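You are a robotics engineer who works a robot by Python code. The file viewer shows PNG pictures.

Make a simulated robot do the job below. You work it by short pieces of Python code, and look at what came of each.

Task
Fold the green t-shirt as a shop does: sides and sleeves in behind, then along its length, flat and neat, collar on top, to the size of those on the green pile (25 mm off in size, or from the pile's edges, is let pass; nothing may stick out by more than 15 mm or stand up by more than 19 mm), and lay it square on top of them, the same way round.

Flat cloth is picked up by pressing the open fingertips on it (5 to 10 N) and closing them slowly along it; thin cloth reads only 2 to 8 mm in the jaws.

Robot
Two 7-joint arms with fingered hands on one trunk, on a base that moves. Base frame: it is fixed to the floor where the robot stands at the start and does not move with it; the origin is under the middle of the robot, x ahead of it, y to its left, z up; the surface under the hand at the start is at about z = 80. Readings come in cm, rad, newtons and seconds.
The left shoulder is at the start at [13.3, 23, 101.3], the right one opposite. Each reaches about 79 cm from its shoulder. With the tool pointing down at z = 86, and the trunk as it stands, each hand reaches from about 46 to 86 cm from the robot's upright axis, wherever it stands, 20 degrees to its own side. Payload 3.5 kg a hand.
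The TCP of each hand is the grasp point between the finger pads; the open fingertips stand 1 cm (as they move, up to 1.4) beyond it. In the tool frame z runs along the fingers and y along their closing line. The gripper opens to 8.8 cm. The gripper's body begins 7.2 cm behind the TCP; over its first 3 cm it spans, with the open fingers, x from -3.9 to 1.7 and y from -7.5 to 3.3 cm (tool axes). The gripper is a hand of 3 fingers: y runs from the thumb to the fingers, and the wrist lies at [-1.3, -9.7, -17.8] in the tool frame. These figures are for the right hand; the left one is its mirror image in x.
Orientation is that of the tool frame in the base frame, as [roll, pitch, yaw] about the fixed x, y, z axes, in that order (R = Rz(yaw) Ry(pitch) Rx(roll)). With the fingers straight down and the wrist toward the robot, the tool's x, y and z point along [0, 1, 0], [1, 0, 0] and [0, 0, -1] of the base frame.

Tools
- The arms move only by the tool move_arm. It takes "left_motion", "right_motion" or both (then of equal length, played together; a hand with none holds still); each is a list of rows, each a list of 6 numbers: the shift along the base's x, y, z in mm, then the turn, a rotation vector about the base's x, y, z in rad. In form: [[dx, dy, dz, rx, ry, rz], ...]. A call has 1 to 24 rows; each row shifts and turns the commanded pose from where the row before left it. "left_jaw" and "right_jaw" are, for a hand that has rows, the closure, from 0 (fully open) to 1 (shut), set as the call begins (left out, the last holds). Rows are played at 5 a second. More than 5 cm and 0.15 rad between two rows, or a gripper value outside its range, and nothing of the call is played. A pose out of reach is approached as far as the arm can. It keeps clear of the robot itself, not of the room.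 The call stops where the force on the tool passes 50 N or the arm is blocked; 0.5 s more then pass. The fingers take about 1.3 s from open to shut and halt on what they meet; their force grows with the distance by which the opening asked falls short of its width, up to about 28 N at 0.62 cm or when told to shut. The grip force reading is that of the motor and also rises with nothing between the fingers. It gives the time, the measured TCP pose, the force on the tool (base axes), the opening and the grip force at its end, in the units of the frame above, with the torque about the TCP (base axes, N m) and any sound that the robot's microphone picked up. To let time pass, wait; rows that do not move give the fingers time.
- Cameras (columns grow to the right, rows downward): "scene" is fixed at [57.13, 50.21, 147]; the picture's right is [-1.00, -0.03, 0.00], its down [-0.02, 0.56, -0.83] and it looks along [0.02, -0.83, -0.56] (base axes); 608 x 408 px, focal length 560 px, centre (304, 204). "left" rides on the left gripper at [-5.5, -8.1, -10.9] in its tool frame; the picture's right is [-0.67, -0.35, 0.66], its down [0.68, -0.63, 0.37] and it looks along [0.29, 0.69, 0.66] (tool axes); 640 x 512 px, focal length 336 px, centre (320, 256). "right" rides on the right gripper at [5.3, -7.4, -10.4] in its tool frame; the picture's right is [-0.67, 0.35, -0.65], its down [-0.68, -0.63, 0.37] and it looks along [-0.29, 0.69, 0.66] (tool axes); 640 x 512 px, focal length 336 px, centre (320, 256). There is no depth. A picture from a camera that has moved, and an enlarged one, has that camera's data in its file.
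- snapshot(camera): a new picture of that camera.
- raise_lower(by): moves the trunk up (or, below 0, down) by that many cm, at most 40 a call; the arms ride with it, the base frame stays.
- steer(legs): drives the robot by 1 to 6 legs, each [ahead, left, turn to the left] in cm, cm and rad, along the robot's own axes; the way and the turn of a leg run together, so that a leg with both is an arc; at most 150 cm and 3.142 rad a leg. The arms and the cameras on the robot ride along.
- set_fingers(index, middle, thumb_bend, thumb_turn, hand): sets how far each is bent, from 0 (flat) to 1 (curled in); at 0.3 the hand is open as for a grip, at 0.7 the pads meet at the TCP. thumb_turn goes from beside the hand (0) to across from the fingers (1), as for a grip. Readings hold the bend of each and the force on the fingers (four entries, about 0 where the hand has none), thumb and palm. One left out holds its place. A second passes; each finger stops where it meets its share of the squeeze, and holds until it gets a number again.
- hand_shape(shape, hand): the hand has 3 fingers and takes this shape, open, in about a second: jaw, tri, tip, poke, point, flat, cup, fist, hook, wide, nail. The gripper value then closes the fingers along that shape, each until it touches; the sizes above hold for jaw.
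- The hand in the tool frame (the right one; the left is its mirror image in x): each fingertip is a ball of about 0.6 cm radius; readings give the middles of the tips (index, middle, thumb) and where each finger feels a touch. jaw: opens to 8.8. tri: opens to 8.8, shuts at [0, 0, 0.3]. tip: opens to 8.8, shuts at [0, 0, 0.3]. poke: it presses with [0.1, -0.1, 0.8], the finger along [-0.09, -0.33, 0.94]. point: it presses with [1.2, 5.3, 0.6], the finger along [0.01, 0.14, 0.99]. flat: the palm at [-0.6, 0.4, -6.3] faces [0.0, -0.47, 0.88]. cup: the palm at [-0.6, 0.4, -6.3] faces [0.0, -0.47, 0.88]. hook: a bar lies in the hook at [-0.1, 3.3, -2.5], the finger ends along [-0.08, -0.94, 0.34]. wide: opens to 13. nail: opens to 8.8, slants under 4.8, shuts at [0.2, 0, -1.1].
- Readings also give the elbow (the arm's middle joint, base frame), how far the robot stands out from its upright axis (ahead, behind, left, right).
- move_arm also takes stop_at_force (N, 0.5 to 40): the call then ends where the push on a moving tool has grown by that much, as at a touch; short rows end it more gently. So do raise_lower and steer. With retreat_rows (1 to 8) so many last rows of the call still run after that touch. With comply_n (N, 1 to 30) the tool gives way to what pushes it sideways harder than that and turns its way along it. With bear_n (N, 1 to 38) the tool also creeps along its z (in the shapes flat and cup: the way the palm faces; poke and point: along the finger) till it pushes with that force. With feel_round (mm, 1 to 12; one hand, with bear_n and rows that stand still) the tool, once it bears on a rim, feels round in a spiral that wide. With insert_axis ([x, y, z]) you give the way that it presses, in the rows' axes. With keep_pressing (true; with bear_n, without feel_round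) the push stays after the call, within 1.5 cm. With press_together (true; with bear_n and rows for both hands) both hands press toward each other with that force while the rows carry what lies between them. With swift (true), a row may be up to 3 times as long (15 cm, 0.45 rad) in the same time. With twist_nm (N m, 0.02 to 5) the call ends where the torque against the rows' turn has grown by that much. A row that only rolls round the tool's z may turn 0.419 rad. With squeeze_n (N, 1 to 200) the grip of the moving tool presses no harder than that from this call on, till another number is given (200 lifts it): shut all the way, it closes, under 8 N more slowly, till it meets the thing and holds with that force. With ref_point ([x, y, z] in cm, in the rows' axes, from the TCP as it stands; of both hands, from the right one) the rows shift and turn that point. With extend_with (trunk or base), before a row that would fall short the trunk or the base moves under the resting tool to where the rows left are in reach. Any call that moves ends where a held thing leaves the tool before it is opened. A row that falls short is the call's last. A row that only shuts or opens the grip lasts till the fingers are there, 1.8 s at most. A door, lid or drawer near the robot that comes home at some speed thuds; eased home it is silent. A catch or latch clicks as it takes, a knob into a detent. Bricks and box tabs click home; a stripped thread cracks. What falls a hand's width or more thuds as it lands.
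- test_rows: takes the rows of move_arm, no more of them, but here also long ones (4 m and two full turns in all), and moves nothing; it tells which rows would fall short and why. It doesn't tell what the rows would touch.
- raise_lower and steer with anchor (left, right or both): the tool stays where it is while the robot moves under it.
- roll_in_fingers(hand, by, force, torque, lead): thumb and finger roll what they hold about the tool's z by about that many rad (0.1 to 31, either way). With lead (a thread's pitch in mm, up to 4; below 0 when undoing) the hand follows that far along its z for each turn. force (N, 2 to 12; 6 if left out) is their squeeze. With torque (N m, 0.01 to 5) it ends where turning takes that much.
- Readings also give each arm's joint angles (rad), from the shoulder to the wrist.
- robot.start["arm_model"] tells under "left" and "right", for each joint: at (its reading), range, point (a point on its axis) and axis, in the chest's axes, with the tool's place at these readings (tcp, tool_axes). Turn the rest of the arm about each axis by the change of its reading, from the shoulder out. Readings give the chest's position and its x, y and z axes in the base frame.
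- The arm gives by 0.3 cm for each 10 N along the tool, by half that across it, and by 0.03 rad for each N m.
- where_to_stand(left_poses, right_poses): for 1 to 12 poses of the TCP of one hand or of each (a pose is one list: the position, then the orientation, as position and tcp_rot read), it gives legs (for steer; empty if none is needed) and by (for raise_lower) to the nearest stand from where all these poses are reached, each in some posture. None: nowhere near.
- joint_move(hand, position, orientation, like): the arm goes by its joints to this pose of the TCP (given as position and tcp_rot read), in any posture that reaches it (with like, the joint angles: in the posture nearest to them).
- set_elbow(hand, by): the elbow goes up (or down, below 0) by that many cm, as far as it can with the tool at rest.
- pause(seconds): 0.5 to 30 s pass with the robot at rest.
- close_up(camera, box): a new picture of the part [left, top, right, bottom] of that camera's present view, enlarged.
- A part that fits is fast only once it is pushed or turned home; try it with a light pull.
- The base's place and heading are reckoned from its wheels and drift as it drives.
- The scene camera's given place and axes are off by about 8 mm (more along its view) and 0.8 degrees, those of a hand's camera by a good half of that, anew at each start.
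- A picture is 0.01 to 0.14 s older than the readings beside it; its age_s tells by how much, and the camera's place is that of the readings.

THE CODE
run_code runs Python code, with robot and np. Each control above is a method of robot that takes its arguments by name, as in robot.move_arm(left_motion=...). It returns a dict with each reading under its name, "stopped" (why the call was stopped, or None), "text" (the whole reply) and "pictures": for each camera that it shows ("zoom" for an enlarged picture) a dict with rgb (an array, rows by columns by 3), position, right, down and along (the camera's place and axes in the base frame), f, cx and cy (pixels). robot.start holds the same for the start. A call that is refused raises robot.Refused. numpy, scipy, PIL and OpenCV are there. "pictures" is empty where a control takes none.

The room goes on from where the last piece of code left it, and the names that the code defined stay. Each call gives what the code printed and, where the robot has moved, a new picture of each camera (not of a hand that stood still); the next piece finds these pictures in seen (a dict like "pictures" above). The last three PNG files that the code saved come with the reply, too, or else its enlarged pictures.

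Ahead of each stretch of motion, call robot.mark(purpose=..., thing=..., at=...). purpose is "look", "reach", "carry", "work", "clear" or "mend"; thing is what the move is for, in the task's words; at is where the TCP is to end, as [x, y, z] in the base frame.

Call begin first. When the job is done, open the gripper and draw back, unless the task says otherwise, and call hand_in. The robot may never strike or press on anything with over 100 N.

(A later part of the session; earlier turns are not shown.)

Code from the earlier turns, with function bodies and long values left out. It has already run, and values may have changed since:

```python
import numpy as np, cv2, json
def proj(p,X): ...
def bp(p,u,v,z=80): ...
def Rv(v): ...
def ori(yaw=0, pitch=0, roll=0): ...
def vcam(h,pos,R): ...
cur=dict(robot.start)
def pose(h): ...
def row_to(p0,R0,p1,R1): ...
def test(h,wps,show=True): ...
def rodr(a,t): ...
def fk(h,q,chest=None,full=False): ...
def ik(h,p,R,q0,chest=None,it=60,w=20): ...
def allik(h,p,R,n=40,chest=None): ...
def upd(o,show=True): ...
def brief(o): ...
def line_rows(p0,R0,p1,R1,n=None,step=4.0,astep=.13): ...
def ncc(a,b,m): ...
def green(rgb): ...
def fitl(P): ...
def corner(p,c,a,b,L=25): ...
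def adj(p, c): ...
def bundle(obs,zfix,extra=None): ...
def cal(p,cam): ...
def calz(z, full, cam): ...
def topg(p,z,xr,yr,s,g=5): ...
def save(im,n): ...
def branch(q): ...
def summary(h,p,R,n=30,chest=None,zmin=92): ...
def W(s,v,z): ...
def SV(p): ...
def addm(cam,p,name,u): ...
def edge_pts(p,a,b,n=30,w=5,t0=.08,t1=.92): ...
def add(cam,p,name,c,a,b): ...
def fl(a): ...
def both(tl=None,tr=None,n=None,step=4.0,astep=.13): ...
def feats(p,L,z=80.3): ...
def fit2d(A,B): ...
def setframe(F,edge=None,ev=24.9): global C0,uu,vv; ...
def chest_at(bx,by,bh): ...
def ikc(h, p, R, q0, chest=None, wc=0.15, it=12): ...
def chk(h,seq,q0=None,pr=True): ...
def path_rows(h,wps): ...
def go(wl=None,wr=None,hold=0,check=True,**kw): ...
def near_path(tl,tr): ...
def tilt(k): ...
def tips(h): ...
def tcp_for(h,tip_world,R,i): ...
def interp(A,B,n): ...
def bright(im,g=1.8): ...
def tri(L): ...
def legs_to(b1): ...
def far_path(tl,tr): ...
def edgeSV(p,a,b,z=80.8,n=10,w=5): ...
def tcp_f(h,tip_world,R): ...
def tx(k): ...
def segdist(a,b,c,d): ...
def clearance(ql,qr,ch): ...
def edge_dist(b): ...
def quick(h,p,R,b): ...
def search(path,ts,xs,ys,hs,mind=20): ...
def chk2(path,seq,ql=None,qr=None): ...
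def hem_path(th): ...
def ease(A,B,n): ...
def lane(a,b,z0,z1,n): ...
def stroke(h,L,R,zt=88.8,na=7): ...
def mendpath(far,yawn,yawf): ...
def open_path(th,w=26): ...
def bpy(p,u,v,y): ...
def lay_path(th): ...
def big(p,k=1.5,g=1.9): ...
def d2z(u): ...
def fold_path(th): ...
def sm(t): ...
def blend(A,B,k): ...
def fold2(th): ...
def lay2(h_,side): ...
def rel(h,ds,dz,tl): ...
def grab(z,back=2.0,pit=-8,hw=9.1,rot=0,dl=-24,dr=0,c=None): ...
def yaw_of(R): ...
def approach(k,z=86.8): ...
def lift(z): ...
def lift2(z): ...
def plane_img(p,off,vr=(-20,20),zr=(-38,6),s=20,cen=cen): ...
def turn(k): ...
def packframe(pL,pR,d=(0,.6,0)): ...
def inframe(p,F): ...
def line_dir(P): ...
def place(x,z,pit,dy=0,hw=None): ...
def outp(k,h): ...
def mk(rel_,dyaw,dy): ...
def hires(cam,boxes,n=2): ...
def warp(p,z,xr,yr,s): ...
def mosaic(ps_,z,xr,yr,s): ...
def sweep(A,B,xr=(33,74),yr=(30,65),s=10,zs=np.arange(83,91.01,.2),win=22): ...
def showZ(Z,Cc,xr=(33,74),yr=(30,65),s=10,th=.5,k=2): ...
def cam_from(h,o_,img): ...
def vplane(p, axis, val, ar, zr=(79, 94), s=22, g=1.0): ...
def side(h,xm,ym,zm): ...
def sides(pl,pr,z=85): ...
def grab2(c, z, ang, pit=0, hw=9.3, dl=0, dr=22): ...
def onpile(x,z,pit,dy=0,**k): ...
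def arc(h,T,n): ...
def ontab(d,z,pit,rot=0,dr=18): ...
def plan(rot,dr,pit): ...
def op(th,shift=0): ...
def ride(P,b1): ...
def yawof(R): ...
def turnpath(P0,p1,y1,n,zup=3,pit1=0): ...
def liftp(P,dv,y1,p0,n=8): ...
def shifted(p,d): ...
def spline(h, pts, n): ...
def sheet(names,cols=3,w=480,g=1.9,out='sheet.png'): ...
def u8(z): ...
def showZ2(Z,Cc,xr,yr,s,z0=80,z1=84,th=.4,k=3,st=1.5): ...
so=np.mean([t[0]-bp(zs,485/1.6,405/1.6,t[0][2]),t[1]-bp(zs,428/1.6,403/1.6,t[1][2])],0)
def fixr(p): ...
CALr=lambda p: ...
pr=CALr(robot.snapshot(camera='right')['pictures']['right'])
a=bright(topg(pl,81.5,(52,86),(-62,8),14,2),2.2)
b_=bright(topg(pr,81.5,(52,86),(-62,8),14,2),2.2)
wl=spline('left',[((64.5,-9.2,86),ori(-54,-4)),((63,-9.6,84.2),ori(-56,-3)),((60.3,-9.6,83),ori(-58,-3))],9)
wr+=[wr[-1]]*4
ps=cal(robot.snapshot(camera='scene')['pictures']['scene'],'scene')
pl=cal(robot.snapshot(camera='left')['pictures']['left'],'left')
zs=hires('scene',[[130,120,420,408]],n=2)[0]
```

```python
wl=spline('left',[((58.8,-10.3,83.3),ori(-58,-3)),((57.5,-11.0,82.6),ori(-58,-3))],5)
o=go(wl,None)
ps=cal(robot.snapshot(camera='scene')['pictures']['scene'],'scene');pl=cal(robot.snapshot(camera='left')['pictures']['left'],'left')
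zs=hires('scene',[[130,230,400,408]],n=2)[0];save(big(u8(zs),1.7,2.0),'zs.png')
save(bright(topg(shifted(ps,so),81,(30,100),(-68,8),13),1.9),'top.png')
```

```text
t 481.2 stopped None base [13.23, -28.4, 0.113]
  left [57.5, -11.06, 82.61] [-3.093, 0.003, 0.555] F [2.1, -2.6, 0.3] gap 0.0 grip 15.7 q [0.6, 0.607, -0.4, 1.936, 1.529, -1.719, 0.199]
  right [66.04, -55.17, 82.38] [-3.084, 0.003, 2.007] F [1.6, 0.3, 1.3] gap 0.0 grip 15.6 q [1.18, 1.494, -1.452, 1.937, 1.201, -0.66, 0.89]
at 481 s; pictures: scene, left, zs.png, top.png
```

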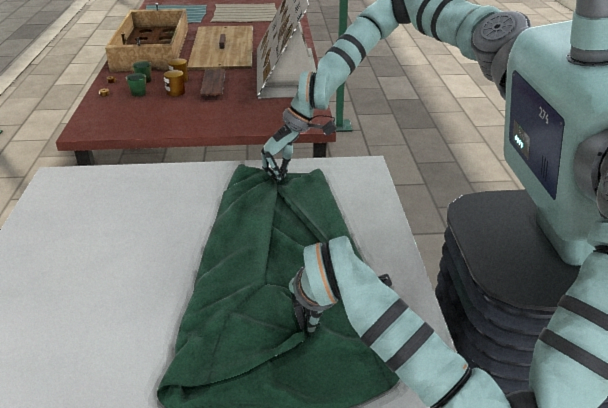

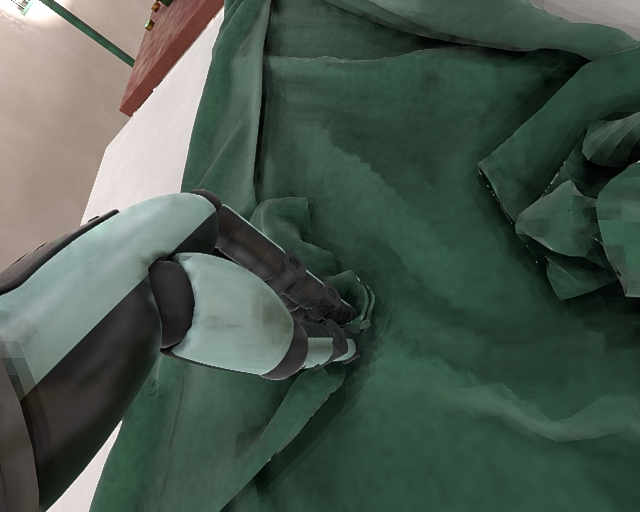

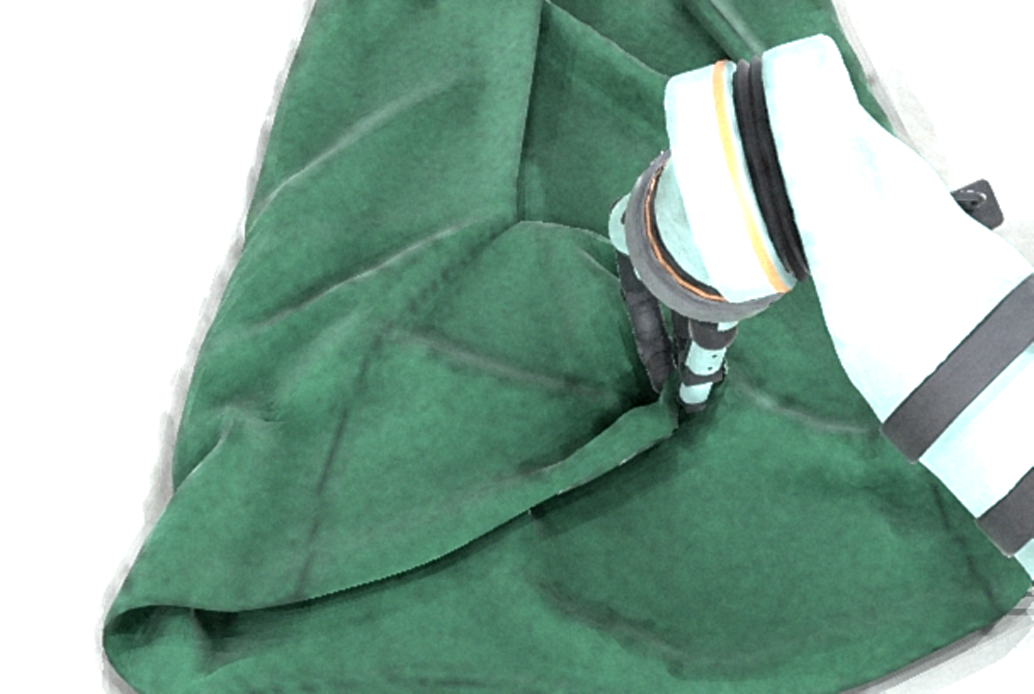

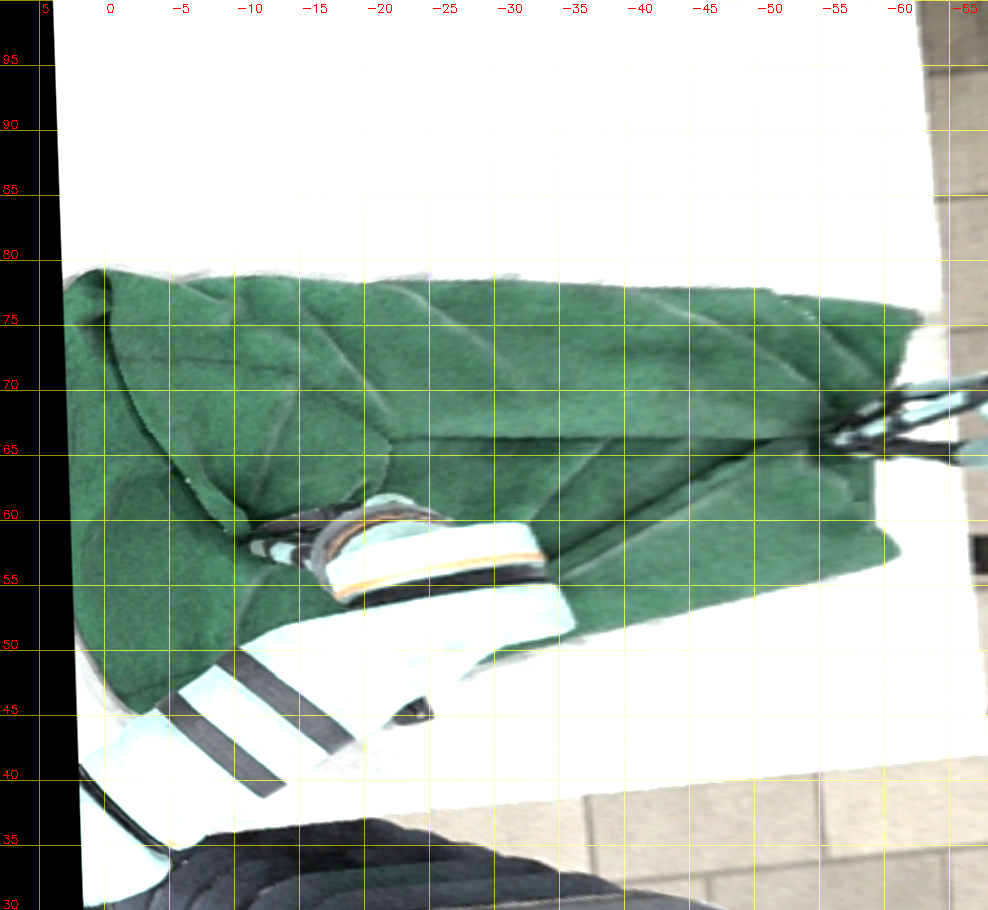

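```python
robot.mark(purpose='clear',thing='green t-shirt far side',at=[58,-30,92])
PL,PR=pose('left'),pose('right')
wl=[PL,PL]+spline('left',[((56.8,-10.3,83.2),ori(-58,-3)),((55.8,-9.2,85.5),ori(-58,-2)),((57,-7.5,92),ori(-50,0))],8)
wr=[PR,PR]+spline('right',[((66.6,-55.2,83.3),ori(25,-3)),((67.4,-55,86),ori(27,-2)),((71,-54,91),ori(35,0))],8)
o=go(wl,wr,left_jaw=.6,right_jaw=.63)
plA=cal(robot.snapshot(camera='left')['pictures']['left'],'left')
robot.mark(purpose='reach',thing='green t-shirt near sleeve and near hem corner',at=[52,-30,90])
o=upd(robot.steer(legs=legs_to((0,-30,.05))));b=cur['robot x, y, heading']
ps=cal(robot.snapshot(camera='scene')['pictures']['scene'],'scene');pl=cal(robot.snapshot(camera='left')['pictures']['left'],'left');pr=CALr(robot.snapshot(camera='right')['pictures']['right'])
save(big(pl,1.6,2.2),'l.png');save(big(pr,1.6,2.2),'r.png')
save(bright(topg(shifted(ps,so),81,(30,100),(-68,8),13),1.9),'top.png')
```

```text
t 484.8 stopped None base [13.23, -28.4, 0.113]
  left [56.98, -7.43, 91.93] [-3.14, -0.007, 0.696] F [0.0, -2.5, -0.6] gap 3.5 grip 0.0 q [0.679, 0.806, -0.284, 2.105, 1.719, -1.787, 0.478]
  right [71.01, -54.03, 90.99] [3.135, -0.002, 2.18] F [0.0, 0.9, -1.7] gap 3.34 grip 0.0 q [1.353, 1.506, -1.395, 1.799, 1.744, -0.712, 0.328]
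t 486.7 stopped None base [-0.38, -30.3, 0.049]
  left [44.74, -11.73, 91.93] [-3.14, -0.007, 0.633] F [0.6, -1.6, 0.2] gap 3.5 grip 0.1 q [0.679, 0.806, -0.284, 2.101, 1.721, -1.787, 0.476]
  right [55.81, -59.15, 90.94] [3.136, -0.002, 2.117] F [0.8, -0.9, -1.2] gap 3.34 grip 0.0 q [1.353, 1.504, -1.395, 1.798, 1.744, -0.712, 0.328]
at 487 s; pictures: scene, right, left, l.png, r.png, top.png
```

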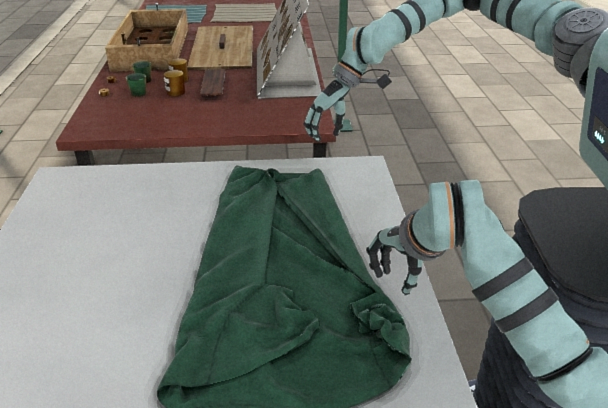

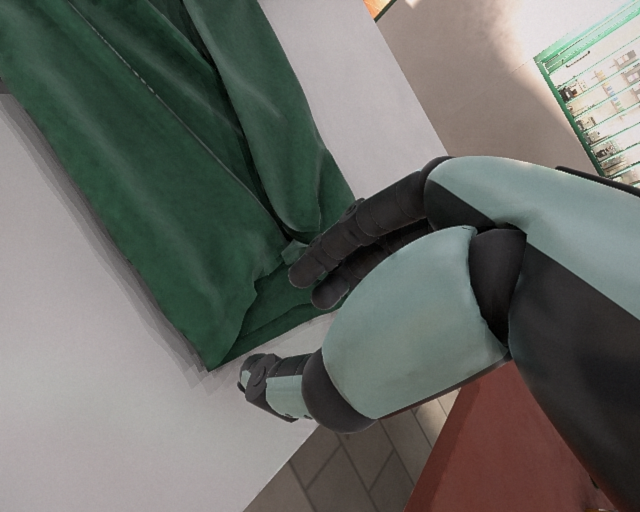

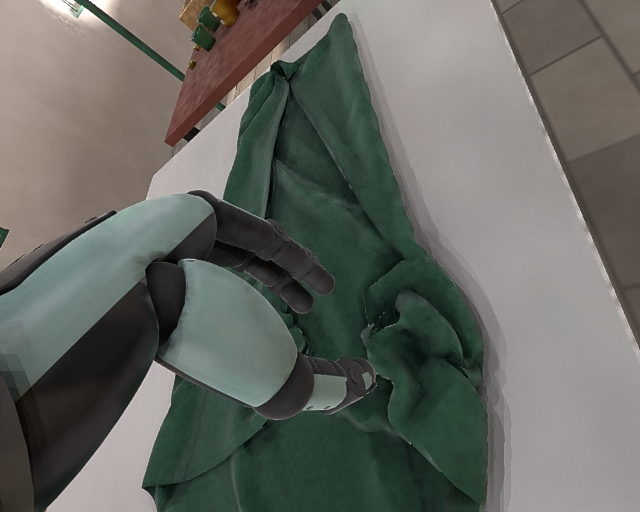

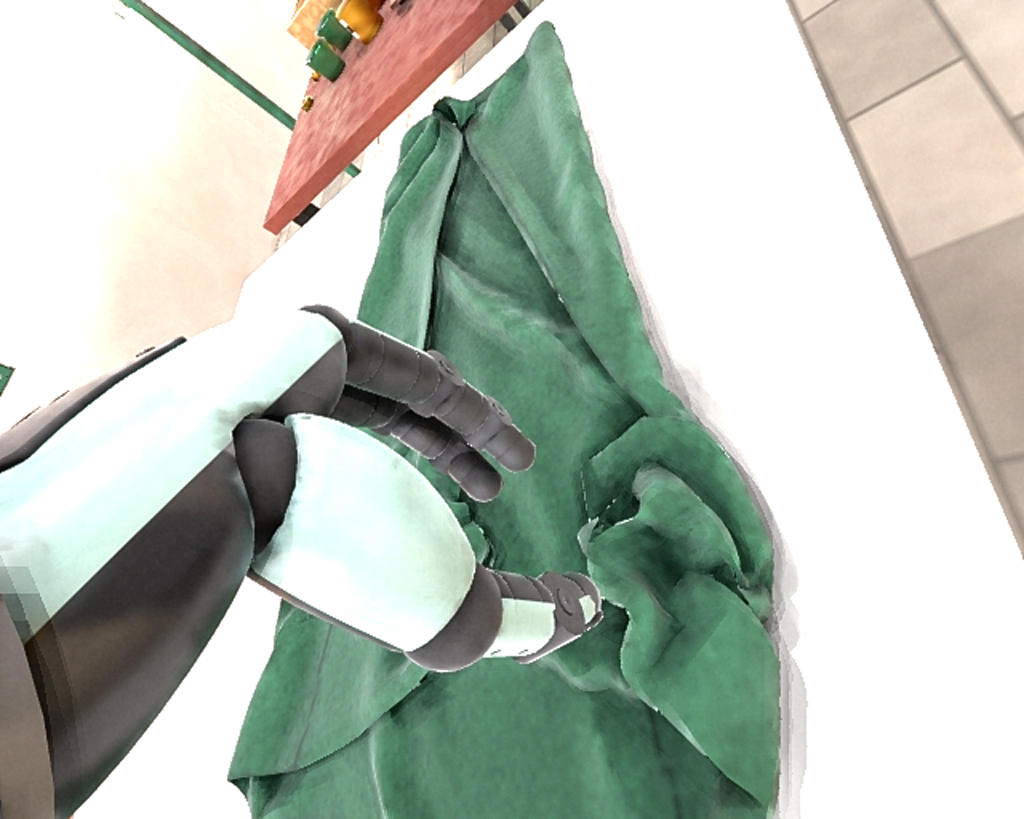

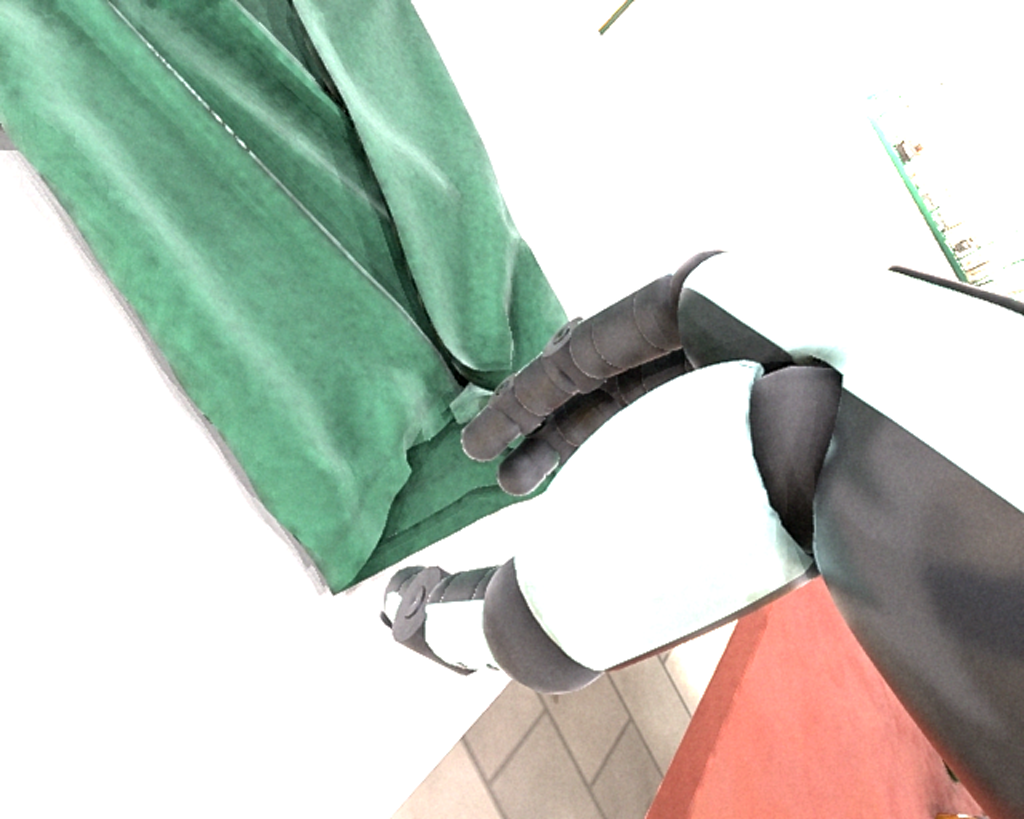

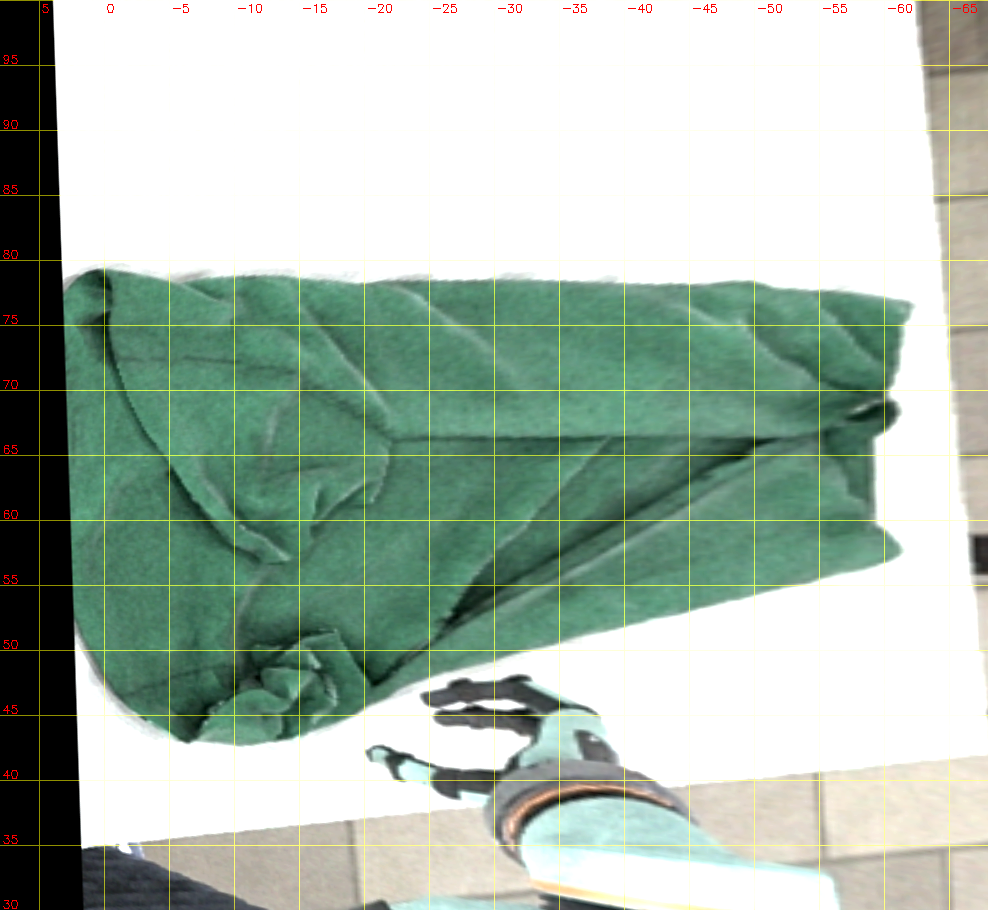

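```python
zsH=hires('scene',[[335,285,425,375]],n=5)[0];save(big(u8(zsH),1.7,2.4),'zs.png')
zlH=hires('left',[[340,245,510,470]],n=4)[0];save(big(u8(zlH),1.6,2.5),'zl.png')
zsC=hires('scene',[[240,155,330,215]],n=4)[0];save(big(u8(zsC),1.6,2.4),'zs2.png')
zsT=hires('scene',[[360,225,430,305]],n=2)[0]
```

```text
at 487 s; pictures: zs.png, zl.png, zs2.png
```

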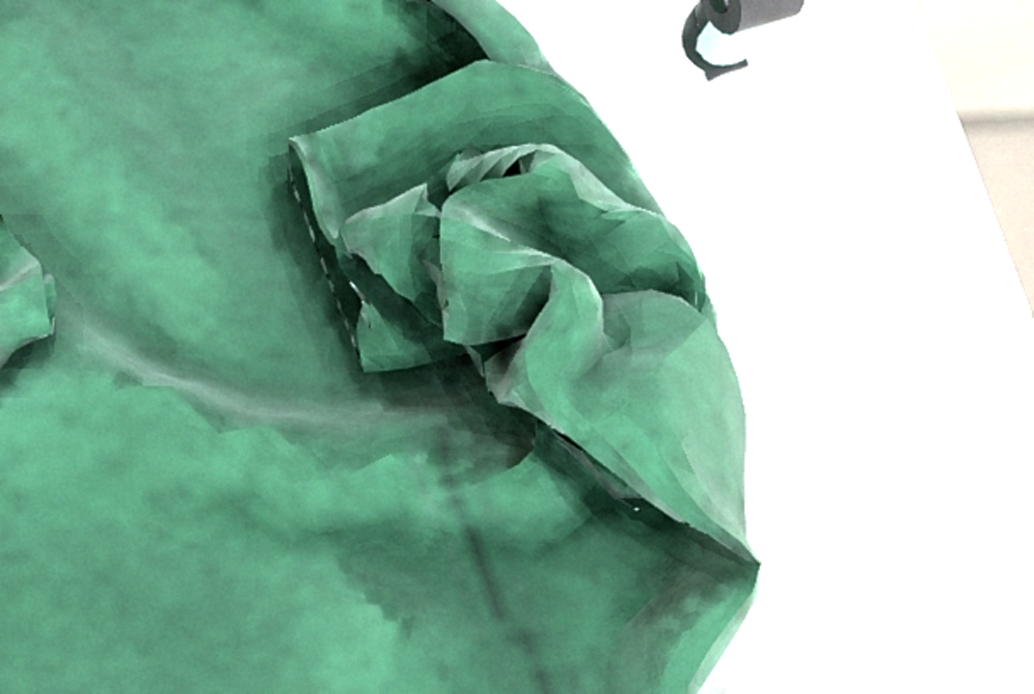

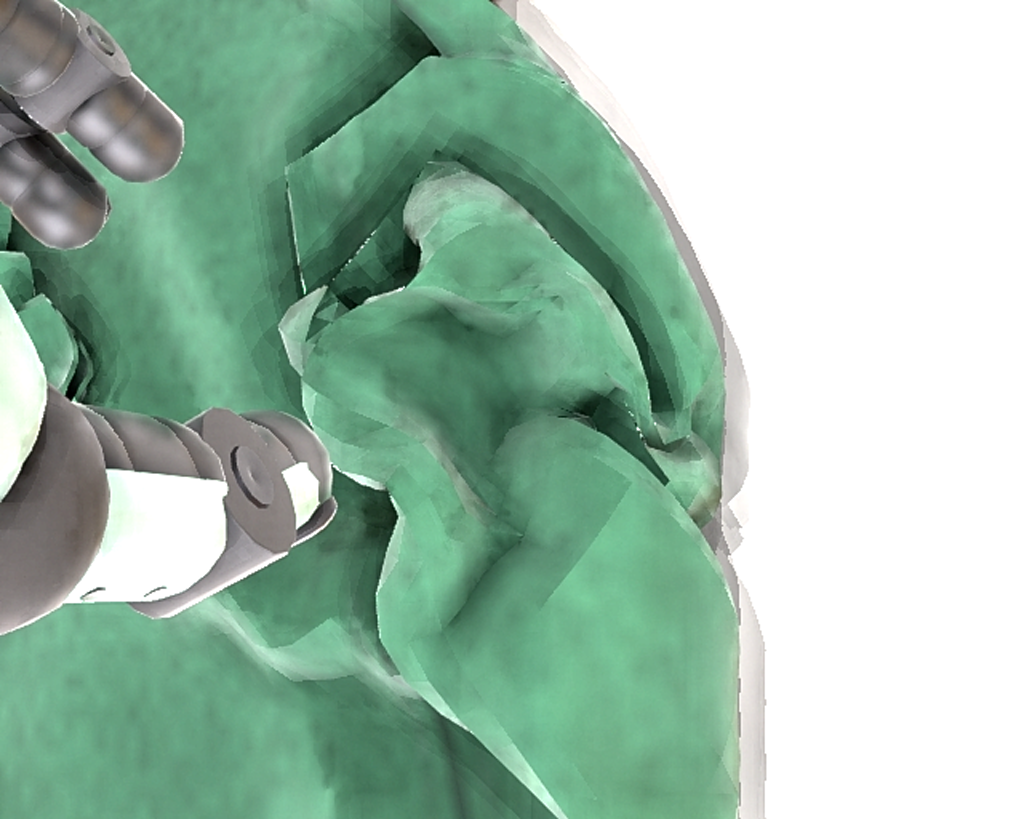

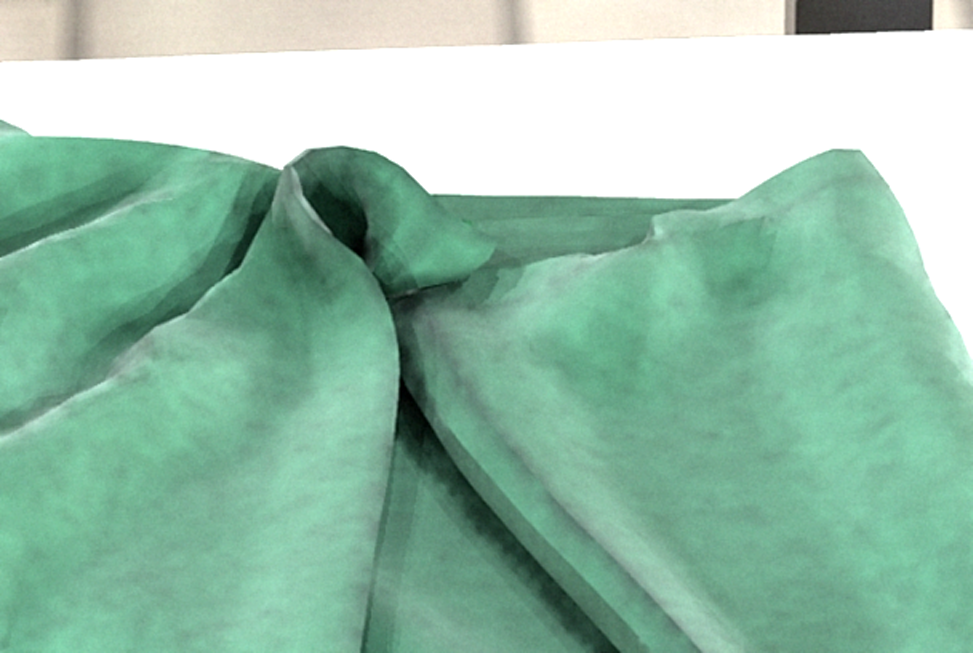

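```python
save(big(u8(zsT),1.2,2.0),'a.png')
t=tips('left');print(t.round(2),[ (proj(zsT,x-so)[0]*1.2).round() for x in t])
zq=shifted(zsH,so)
for k,(a,b_) in dict(c1=((445,340),(332,467)),c2=((468,347),(388,490)),c3=((500,402),(380,625)),U=((290,138),(287,167)),arm=((485,60),(430,57))).items():
    X,e=tri([(zq,np.array(a)/1.7),(zlH,np.array(b_)/1.6)]);print(k,X.round(1),e)
TL=(np.array([47,-10.3,88.]),ori(-60,0));TR=(np.array([63.2,-52,87.]),ori(50,0))
o=go(interp(pose('left'),TL,6),spline('right',[((60,-55,89.5),ori(42,0)),TR],6),left_jaw=.62,right_jaw=.63)
zlH2=hires('left',[[300,200,600,480]],n=3)[0];save(big(u8(zlH2),1.6,2.5),'zl.png')
zr=[fixr(z) for z in hires('right',[[150,230,390,440]],n=3)][0];save(big(u8(zr),1.6,2.4),'zr.png')
```

```text
[[ 45.65 -13.86  91.65]
 [ 46.89 -13.13  91.58]
 [ 43.34  -9.75  91.66]] [array([356., 280.]), array([308., 302.]), array([472., 399.])]
c1 [ 48.6 -10.7  82.3] [0.12, 0.12]
c2 [ 47.9 -10.6  81.9] [0.43, 0.43]
c3 [47.5 -8.3 82.9] [0.44, 0.44]
U [ 51.3 -17.6  80.8] [0.32, 0.32]
arm [ 47.1 -19.2  81.7] [0.29, 0.29]
t 488.4 stopped None base [-0.36, -30.3, 0.049]
  left [46.96, -10.33, 87.98] [3.14, -0.003, 0.522] F [0.1, -1.8, -1.5] gap 3.4 grip 0.0 q [0.639, 0.745, -0.271, 1.936, 1.721, -1.737, 0.18]
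  right [63.16, -51.99, 86.99] [3.14, 0.002, 2.44] F [1.5, -0.5, -0.7] gap 3.34 grip 0.0 q [1.319, 1.096, -1.278, 1.321, 2.068, -0.867, -0.239]
at 488 s; pictures: scene, right, left, a.png, zl.png, zr.png
```

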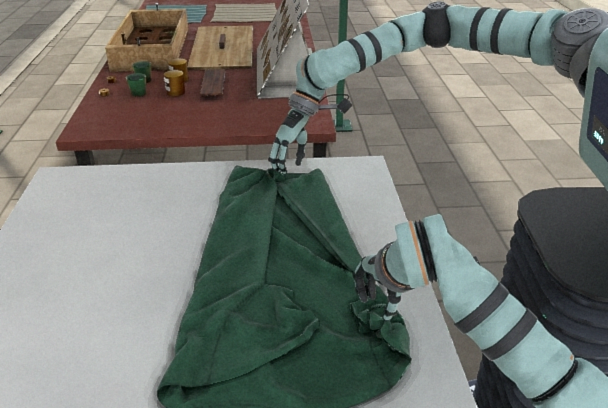

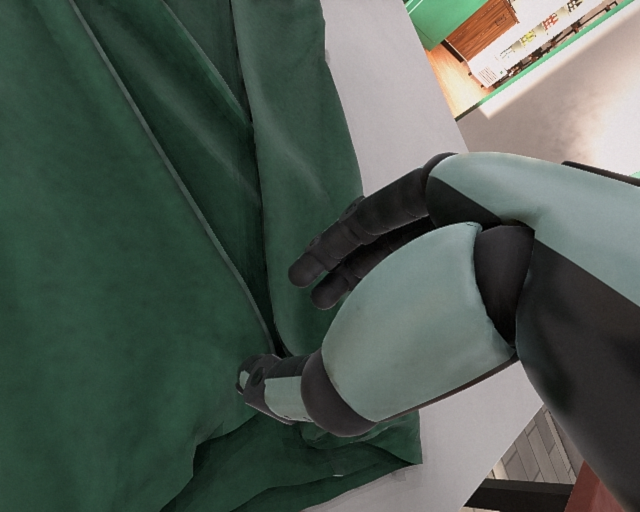

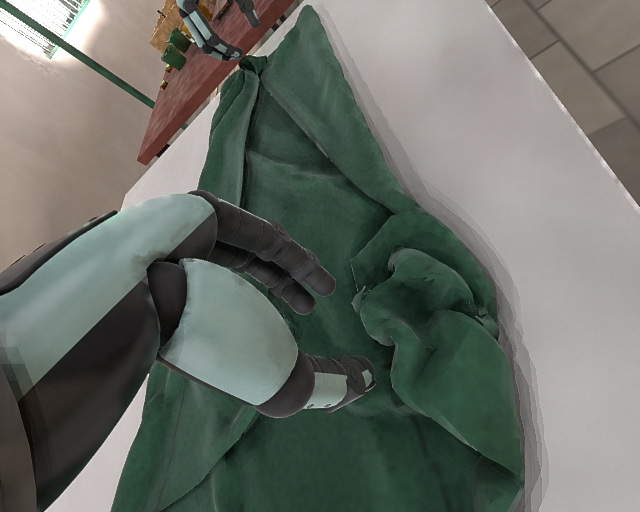

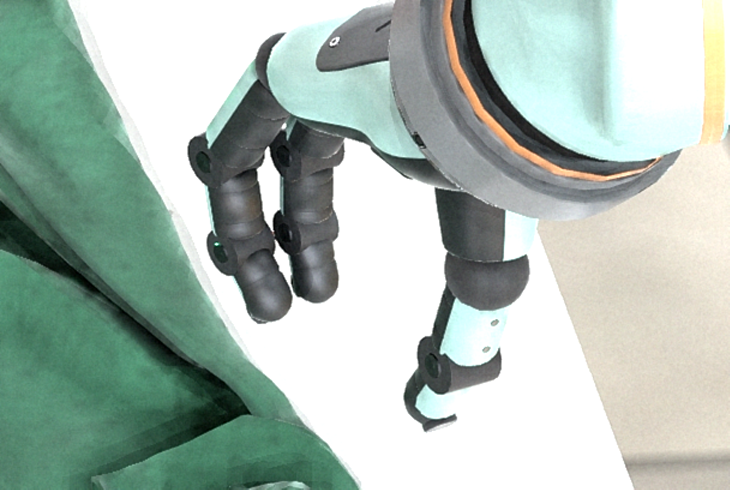

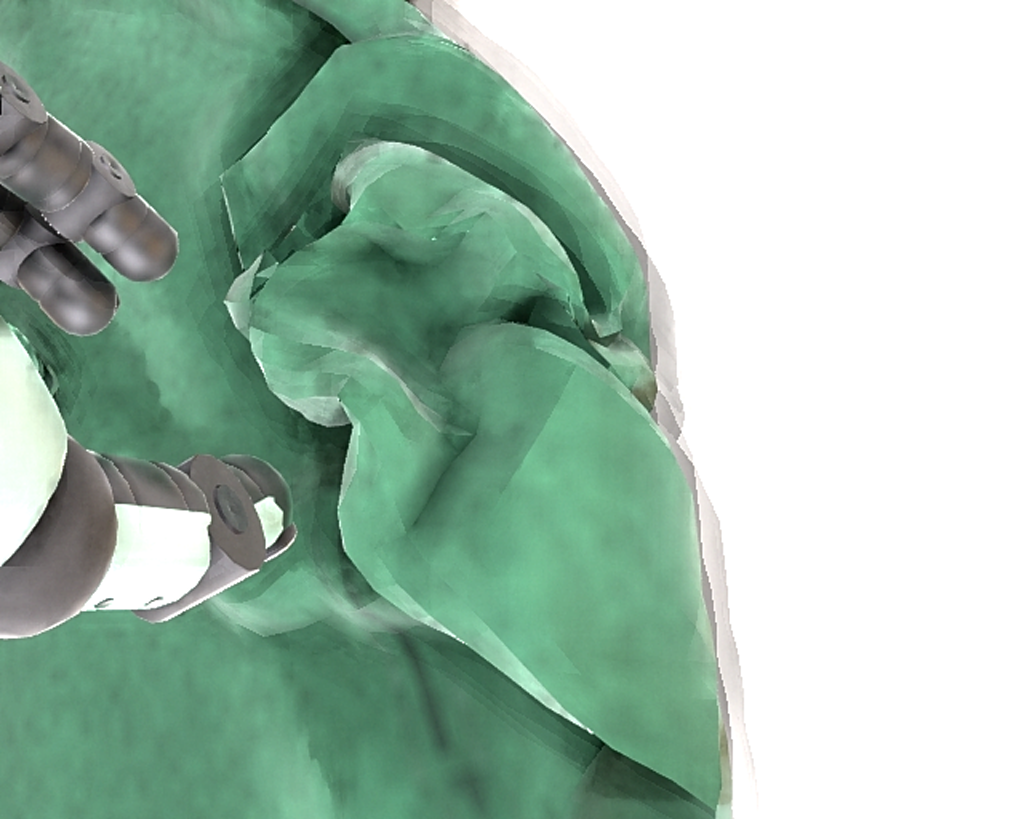

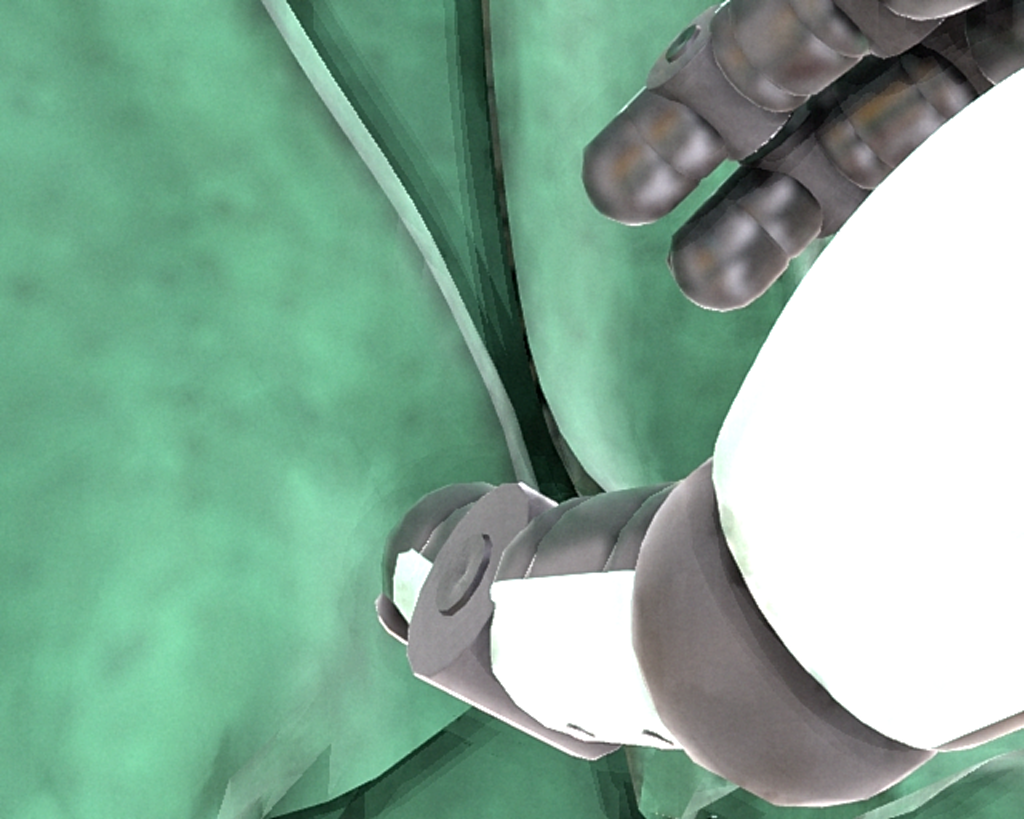

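```python
so=np.mean([t[0]-bp(zsT,316/1.2,282/1.2,t[0][2]),t[1]-bp(zsT,266/1.2,299/1.2,t[1][2])],0);print(so)
zq=shifted(zsH,so)
for k,(a,b_) in dict(c1=((445,340),(270,392)),c2=((468,347),(335,427)),c3=((500,402),(345,550)),U=((290,138),(220,177)),sp=((342,232),(225,300))).items():
    X,e=tri([(zq,np.array(a)/1.7),(zlH2,np.array(b_)/1.6)]);print(k,X.round(1),e)
Z,Cc=sweep([zlH],[zlH2],(40,54),(-20,-4),s=18,zs=np.arange(80,86.01,.15),win=20);save(showZ2(Z,Cc,(40,54),(-20,-4),18,80,85,st=1),'z.png')
zc=shifted(zsC,so)
a=bright(topg(u8(zc),81.8,(54,72),(-62,-42),34,1),2.3);b_=bright(topg(pr,81.8,(54,72),(-62,-42),34,1),2.3);save(np.hstack([a,b_]),'a.png')
print([bp(zr,u/1.6,v/1.6,81.8).round(1).tolist() for u,v in[(280,0),(410,200),(500,370),(535,480),(470,710),(380,780),(495,100),(530,360),(590,490)]])
```

```text
[-1.41584243 -0.49211924  0.        ]
c1 [ 47.9 -10.7  83. ] [0.42, 0.42]
c2 [ 47.2 -10.4  82.6] [0.07, 0.07]
c3 [46.8 -8.1 83.4] [0.12, 0.12]
U [ 50.5 -17.   81.6] [0.1, 0.1]
sp [ 49.6 -13.3  82.7] [0.05, 0.05]
[[62.6, -45.9, 81.8], [64.3, -48.6, 81.8], [65.4, -51.0, 81.8], [65.8, -52.5, 81.8], [64.5, -55.1, 81.8], [63.2, -55.6, 81.8], [65.9, -47.0, 81.8], [66.0, -50.9, 81.8], [66.7, -52.7, 81.8]]
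at 488 s; pictures: z.png, a.png
```

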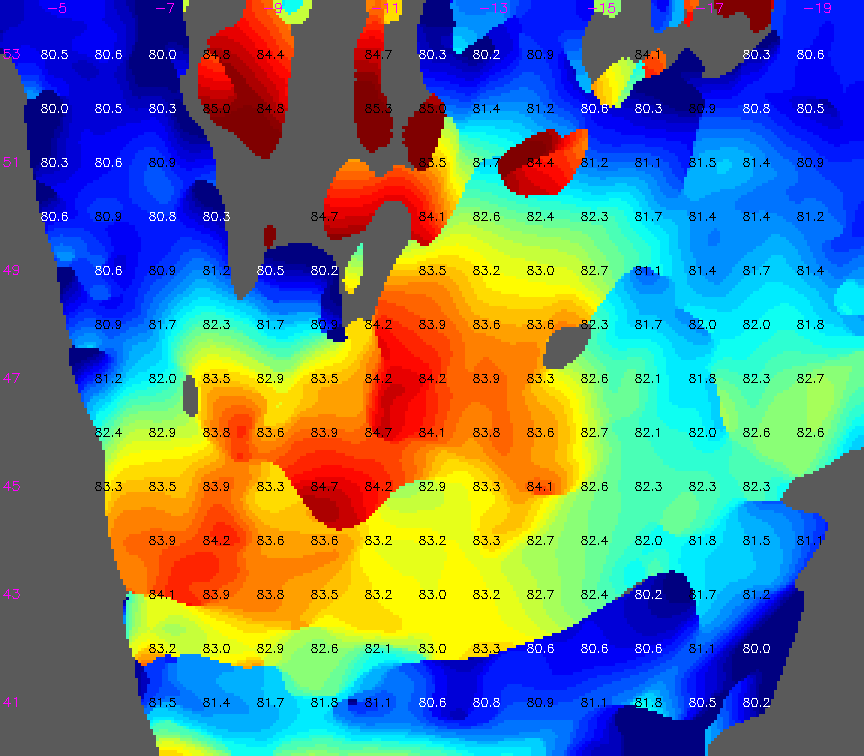

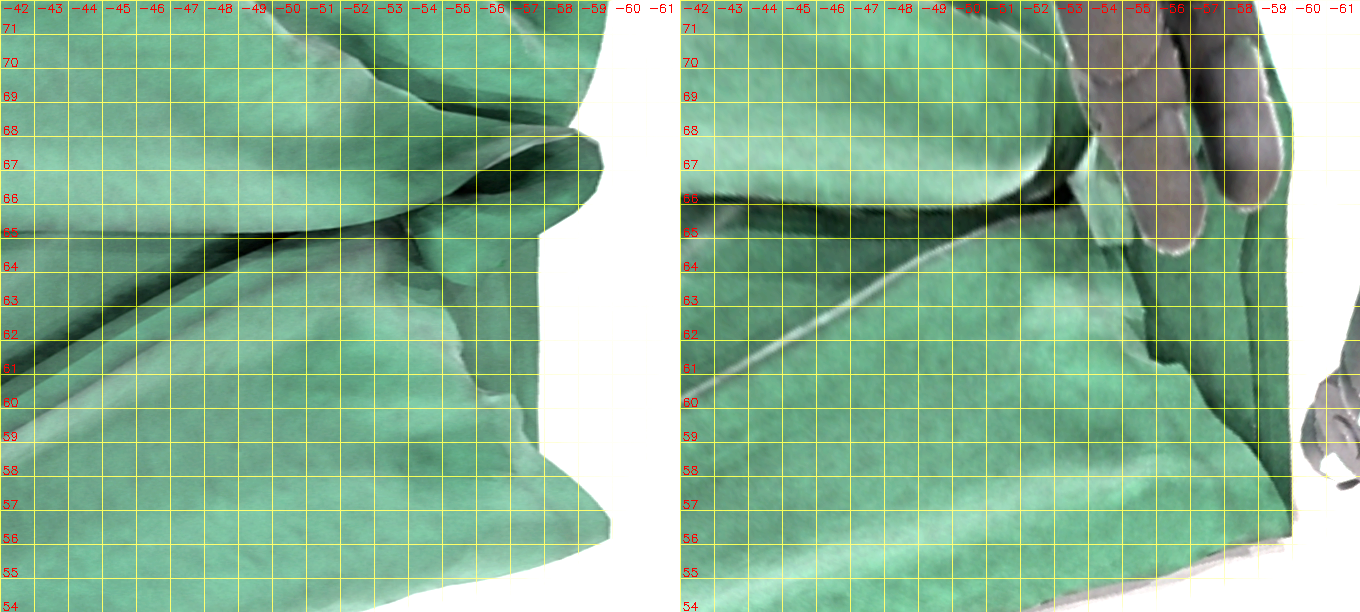

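```python
import inspect
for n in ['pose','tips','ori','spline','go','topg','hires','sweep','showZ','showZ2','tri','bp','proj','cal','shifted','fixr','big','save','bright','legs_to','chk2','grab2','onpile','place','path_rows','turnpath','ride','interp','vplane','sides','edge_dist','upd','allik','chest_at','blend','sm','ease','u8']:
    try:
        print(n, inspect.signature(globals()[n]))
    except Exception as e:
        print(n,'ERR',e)
print(cur.keys())
print(pose('left')[0],pose('right')[0])
s=robot.snapshot(camera='scene'); l=robot.snapshot(camera='left'); r=robot.snapshot(camera='right')
from PIL import Image
Image.fromarray(s['pictures']['scene']['rgb']).resize((1216,816),Image.LANCZOS).save('s.png')
Image.fromarray(l['pictures']['left']['rgb']).resize((1280,1024),Image.LANCZOS).save('l.png')
Image.fromarray(r['pictures']['right']['rgb']).resize((1280,1024),Image.LANCZOS).save('r.png')
```

```text
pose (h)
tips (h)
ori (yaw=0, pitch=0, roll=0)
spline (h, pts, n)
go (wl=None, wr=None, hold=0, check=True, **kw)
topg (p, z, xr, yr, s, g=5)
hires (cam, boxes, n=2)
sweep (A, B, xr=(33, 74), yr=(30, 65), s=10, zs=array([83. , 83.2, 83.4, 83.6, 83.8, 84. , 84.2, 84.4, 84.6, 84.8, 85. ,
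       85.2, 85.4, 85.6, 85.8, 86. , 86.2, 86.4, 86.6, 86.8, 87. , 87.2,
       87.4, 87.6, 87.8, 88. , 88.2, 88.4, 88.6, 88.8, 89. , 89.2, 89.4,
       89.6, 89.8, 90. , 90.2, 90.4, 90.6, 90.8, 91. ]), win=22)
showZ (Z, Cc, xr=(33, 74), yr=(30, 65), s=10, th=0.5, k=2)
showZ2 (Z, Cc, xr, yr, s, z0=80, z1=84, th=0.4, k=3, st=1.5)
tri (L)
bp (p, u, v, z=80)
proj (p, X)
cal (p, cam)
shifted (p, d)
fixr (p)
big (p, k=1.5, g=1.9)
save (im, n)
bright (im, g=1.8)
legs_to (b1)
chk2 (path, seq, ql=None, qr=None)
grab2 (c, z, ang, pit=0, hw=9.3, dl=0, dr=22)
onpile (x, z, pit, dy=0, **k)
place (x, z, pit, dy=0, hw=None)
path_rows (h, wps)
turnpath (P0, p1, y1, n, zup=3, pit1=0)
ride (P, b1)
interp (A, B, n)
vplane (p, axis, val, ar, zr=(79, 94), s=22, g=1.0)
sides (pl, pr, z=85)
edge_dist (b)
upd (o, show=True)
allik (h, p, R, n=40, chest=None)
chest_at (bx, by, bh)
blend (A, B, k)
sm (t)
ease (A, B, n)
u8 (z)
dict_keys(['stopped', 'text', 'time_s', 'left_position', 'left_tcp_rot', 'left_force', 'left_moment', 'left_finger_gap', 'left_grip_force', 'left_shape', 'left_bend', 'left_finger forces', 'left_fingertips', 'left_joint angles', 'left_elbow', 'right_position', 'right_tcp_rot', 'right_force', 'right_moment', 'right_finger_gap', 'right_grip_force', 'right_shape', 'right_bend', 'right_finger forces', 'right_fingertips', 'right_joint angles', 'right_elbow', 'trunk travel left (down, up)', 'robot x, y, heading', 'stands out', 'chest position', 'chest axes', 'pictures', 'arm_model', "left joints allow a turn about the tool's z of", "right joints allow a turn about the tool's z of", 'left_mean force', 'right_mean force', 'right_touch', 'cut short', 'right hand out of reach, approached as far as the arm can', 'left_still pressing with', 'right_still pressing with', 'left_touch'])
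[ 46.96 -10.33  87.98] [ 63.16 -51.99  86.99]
at 488 s; pictures: s.png, l.png, r.png
```

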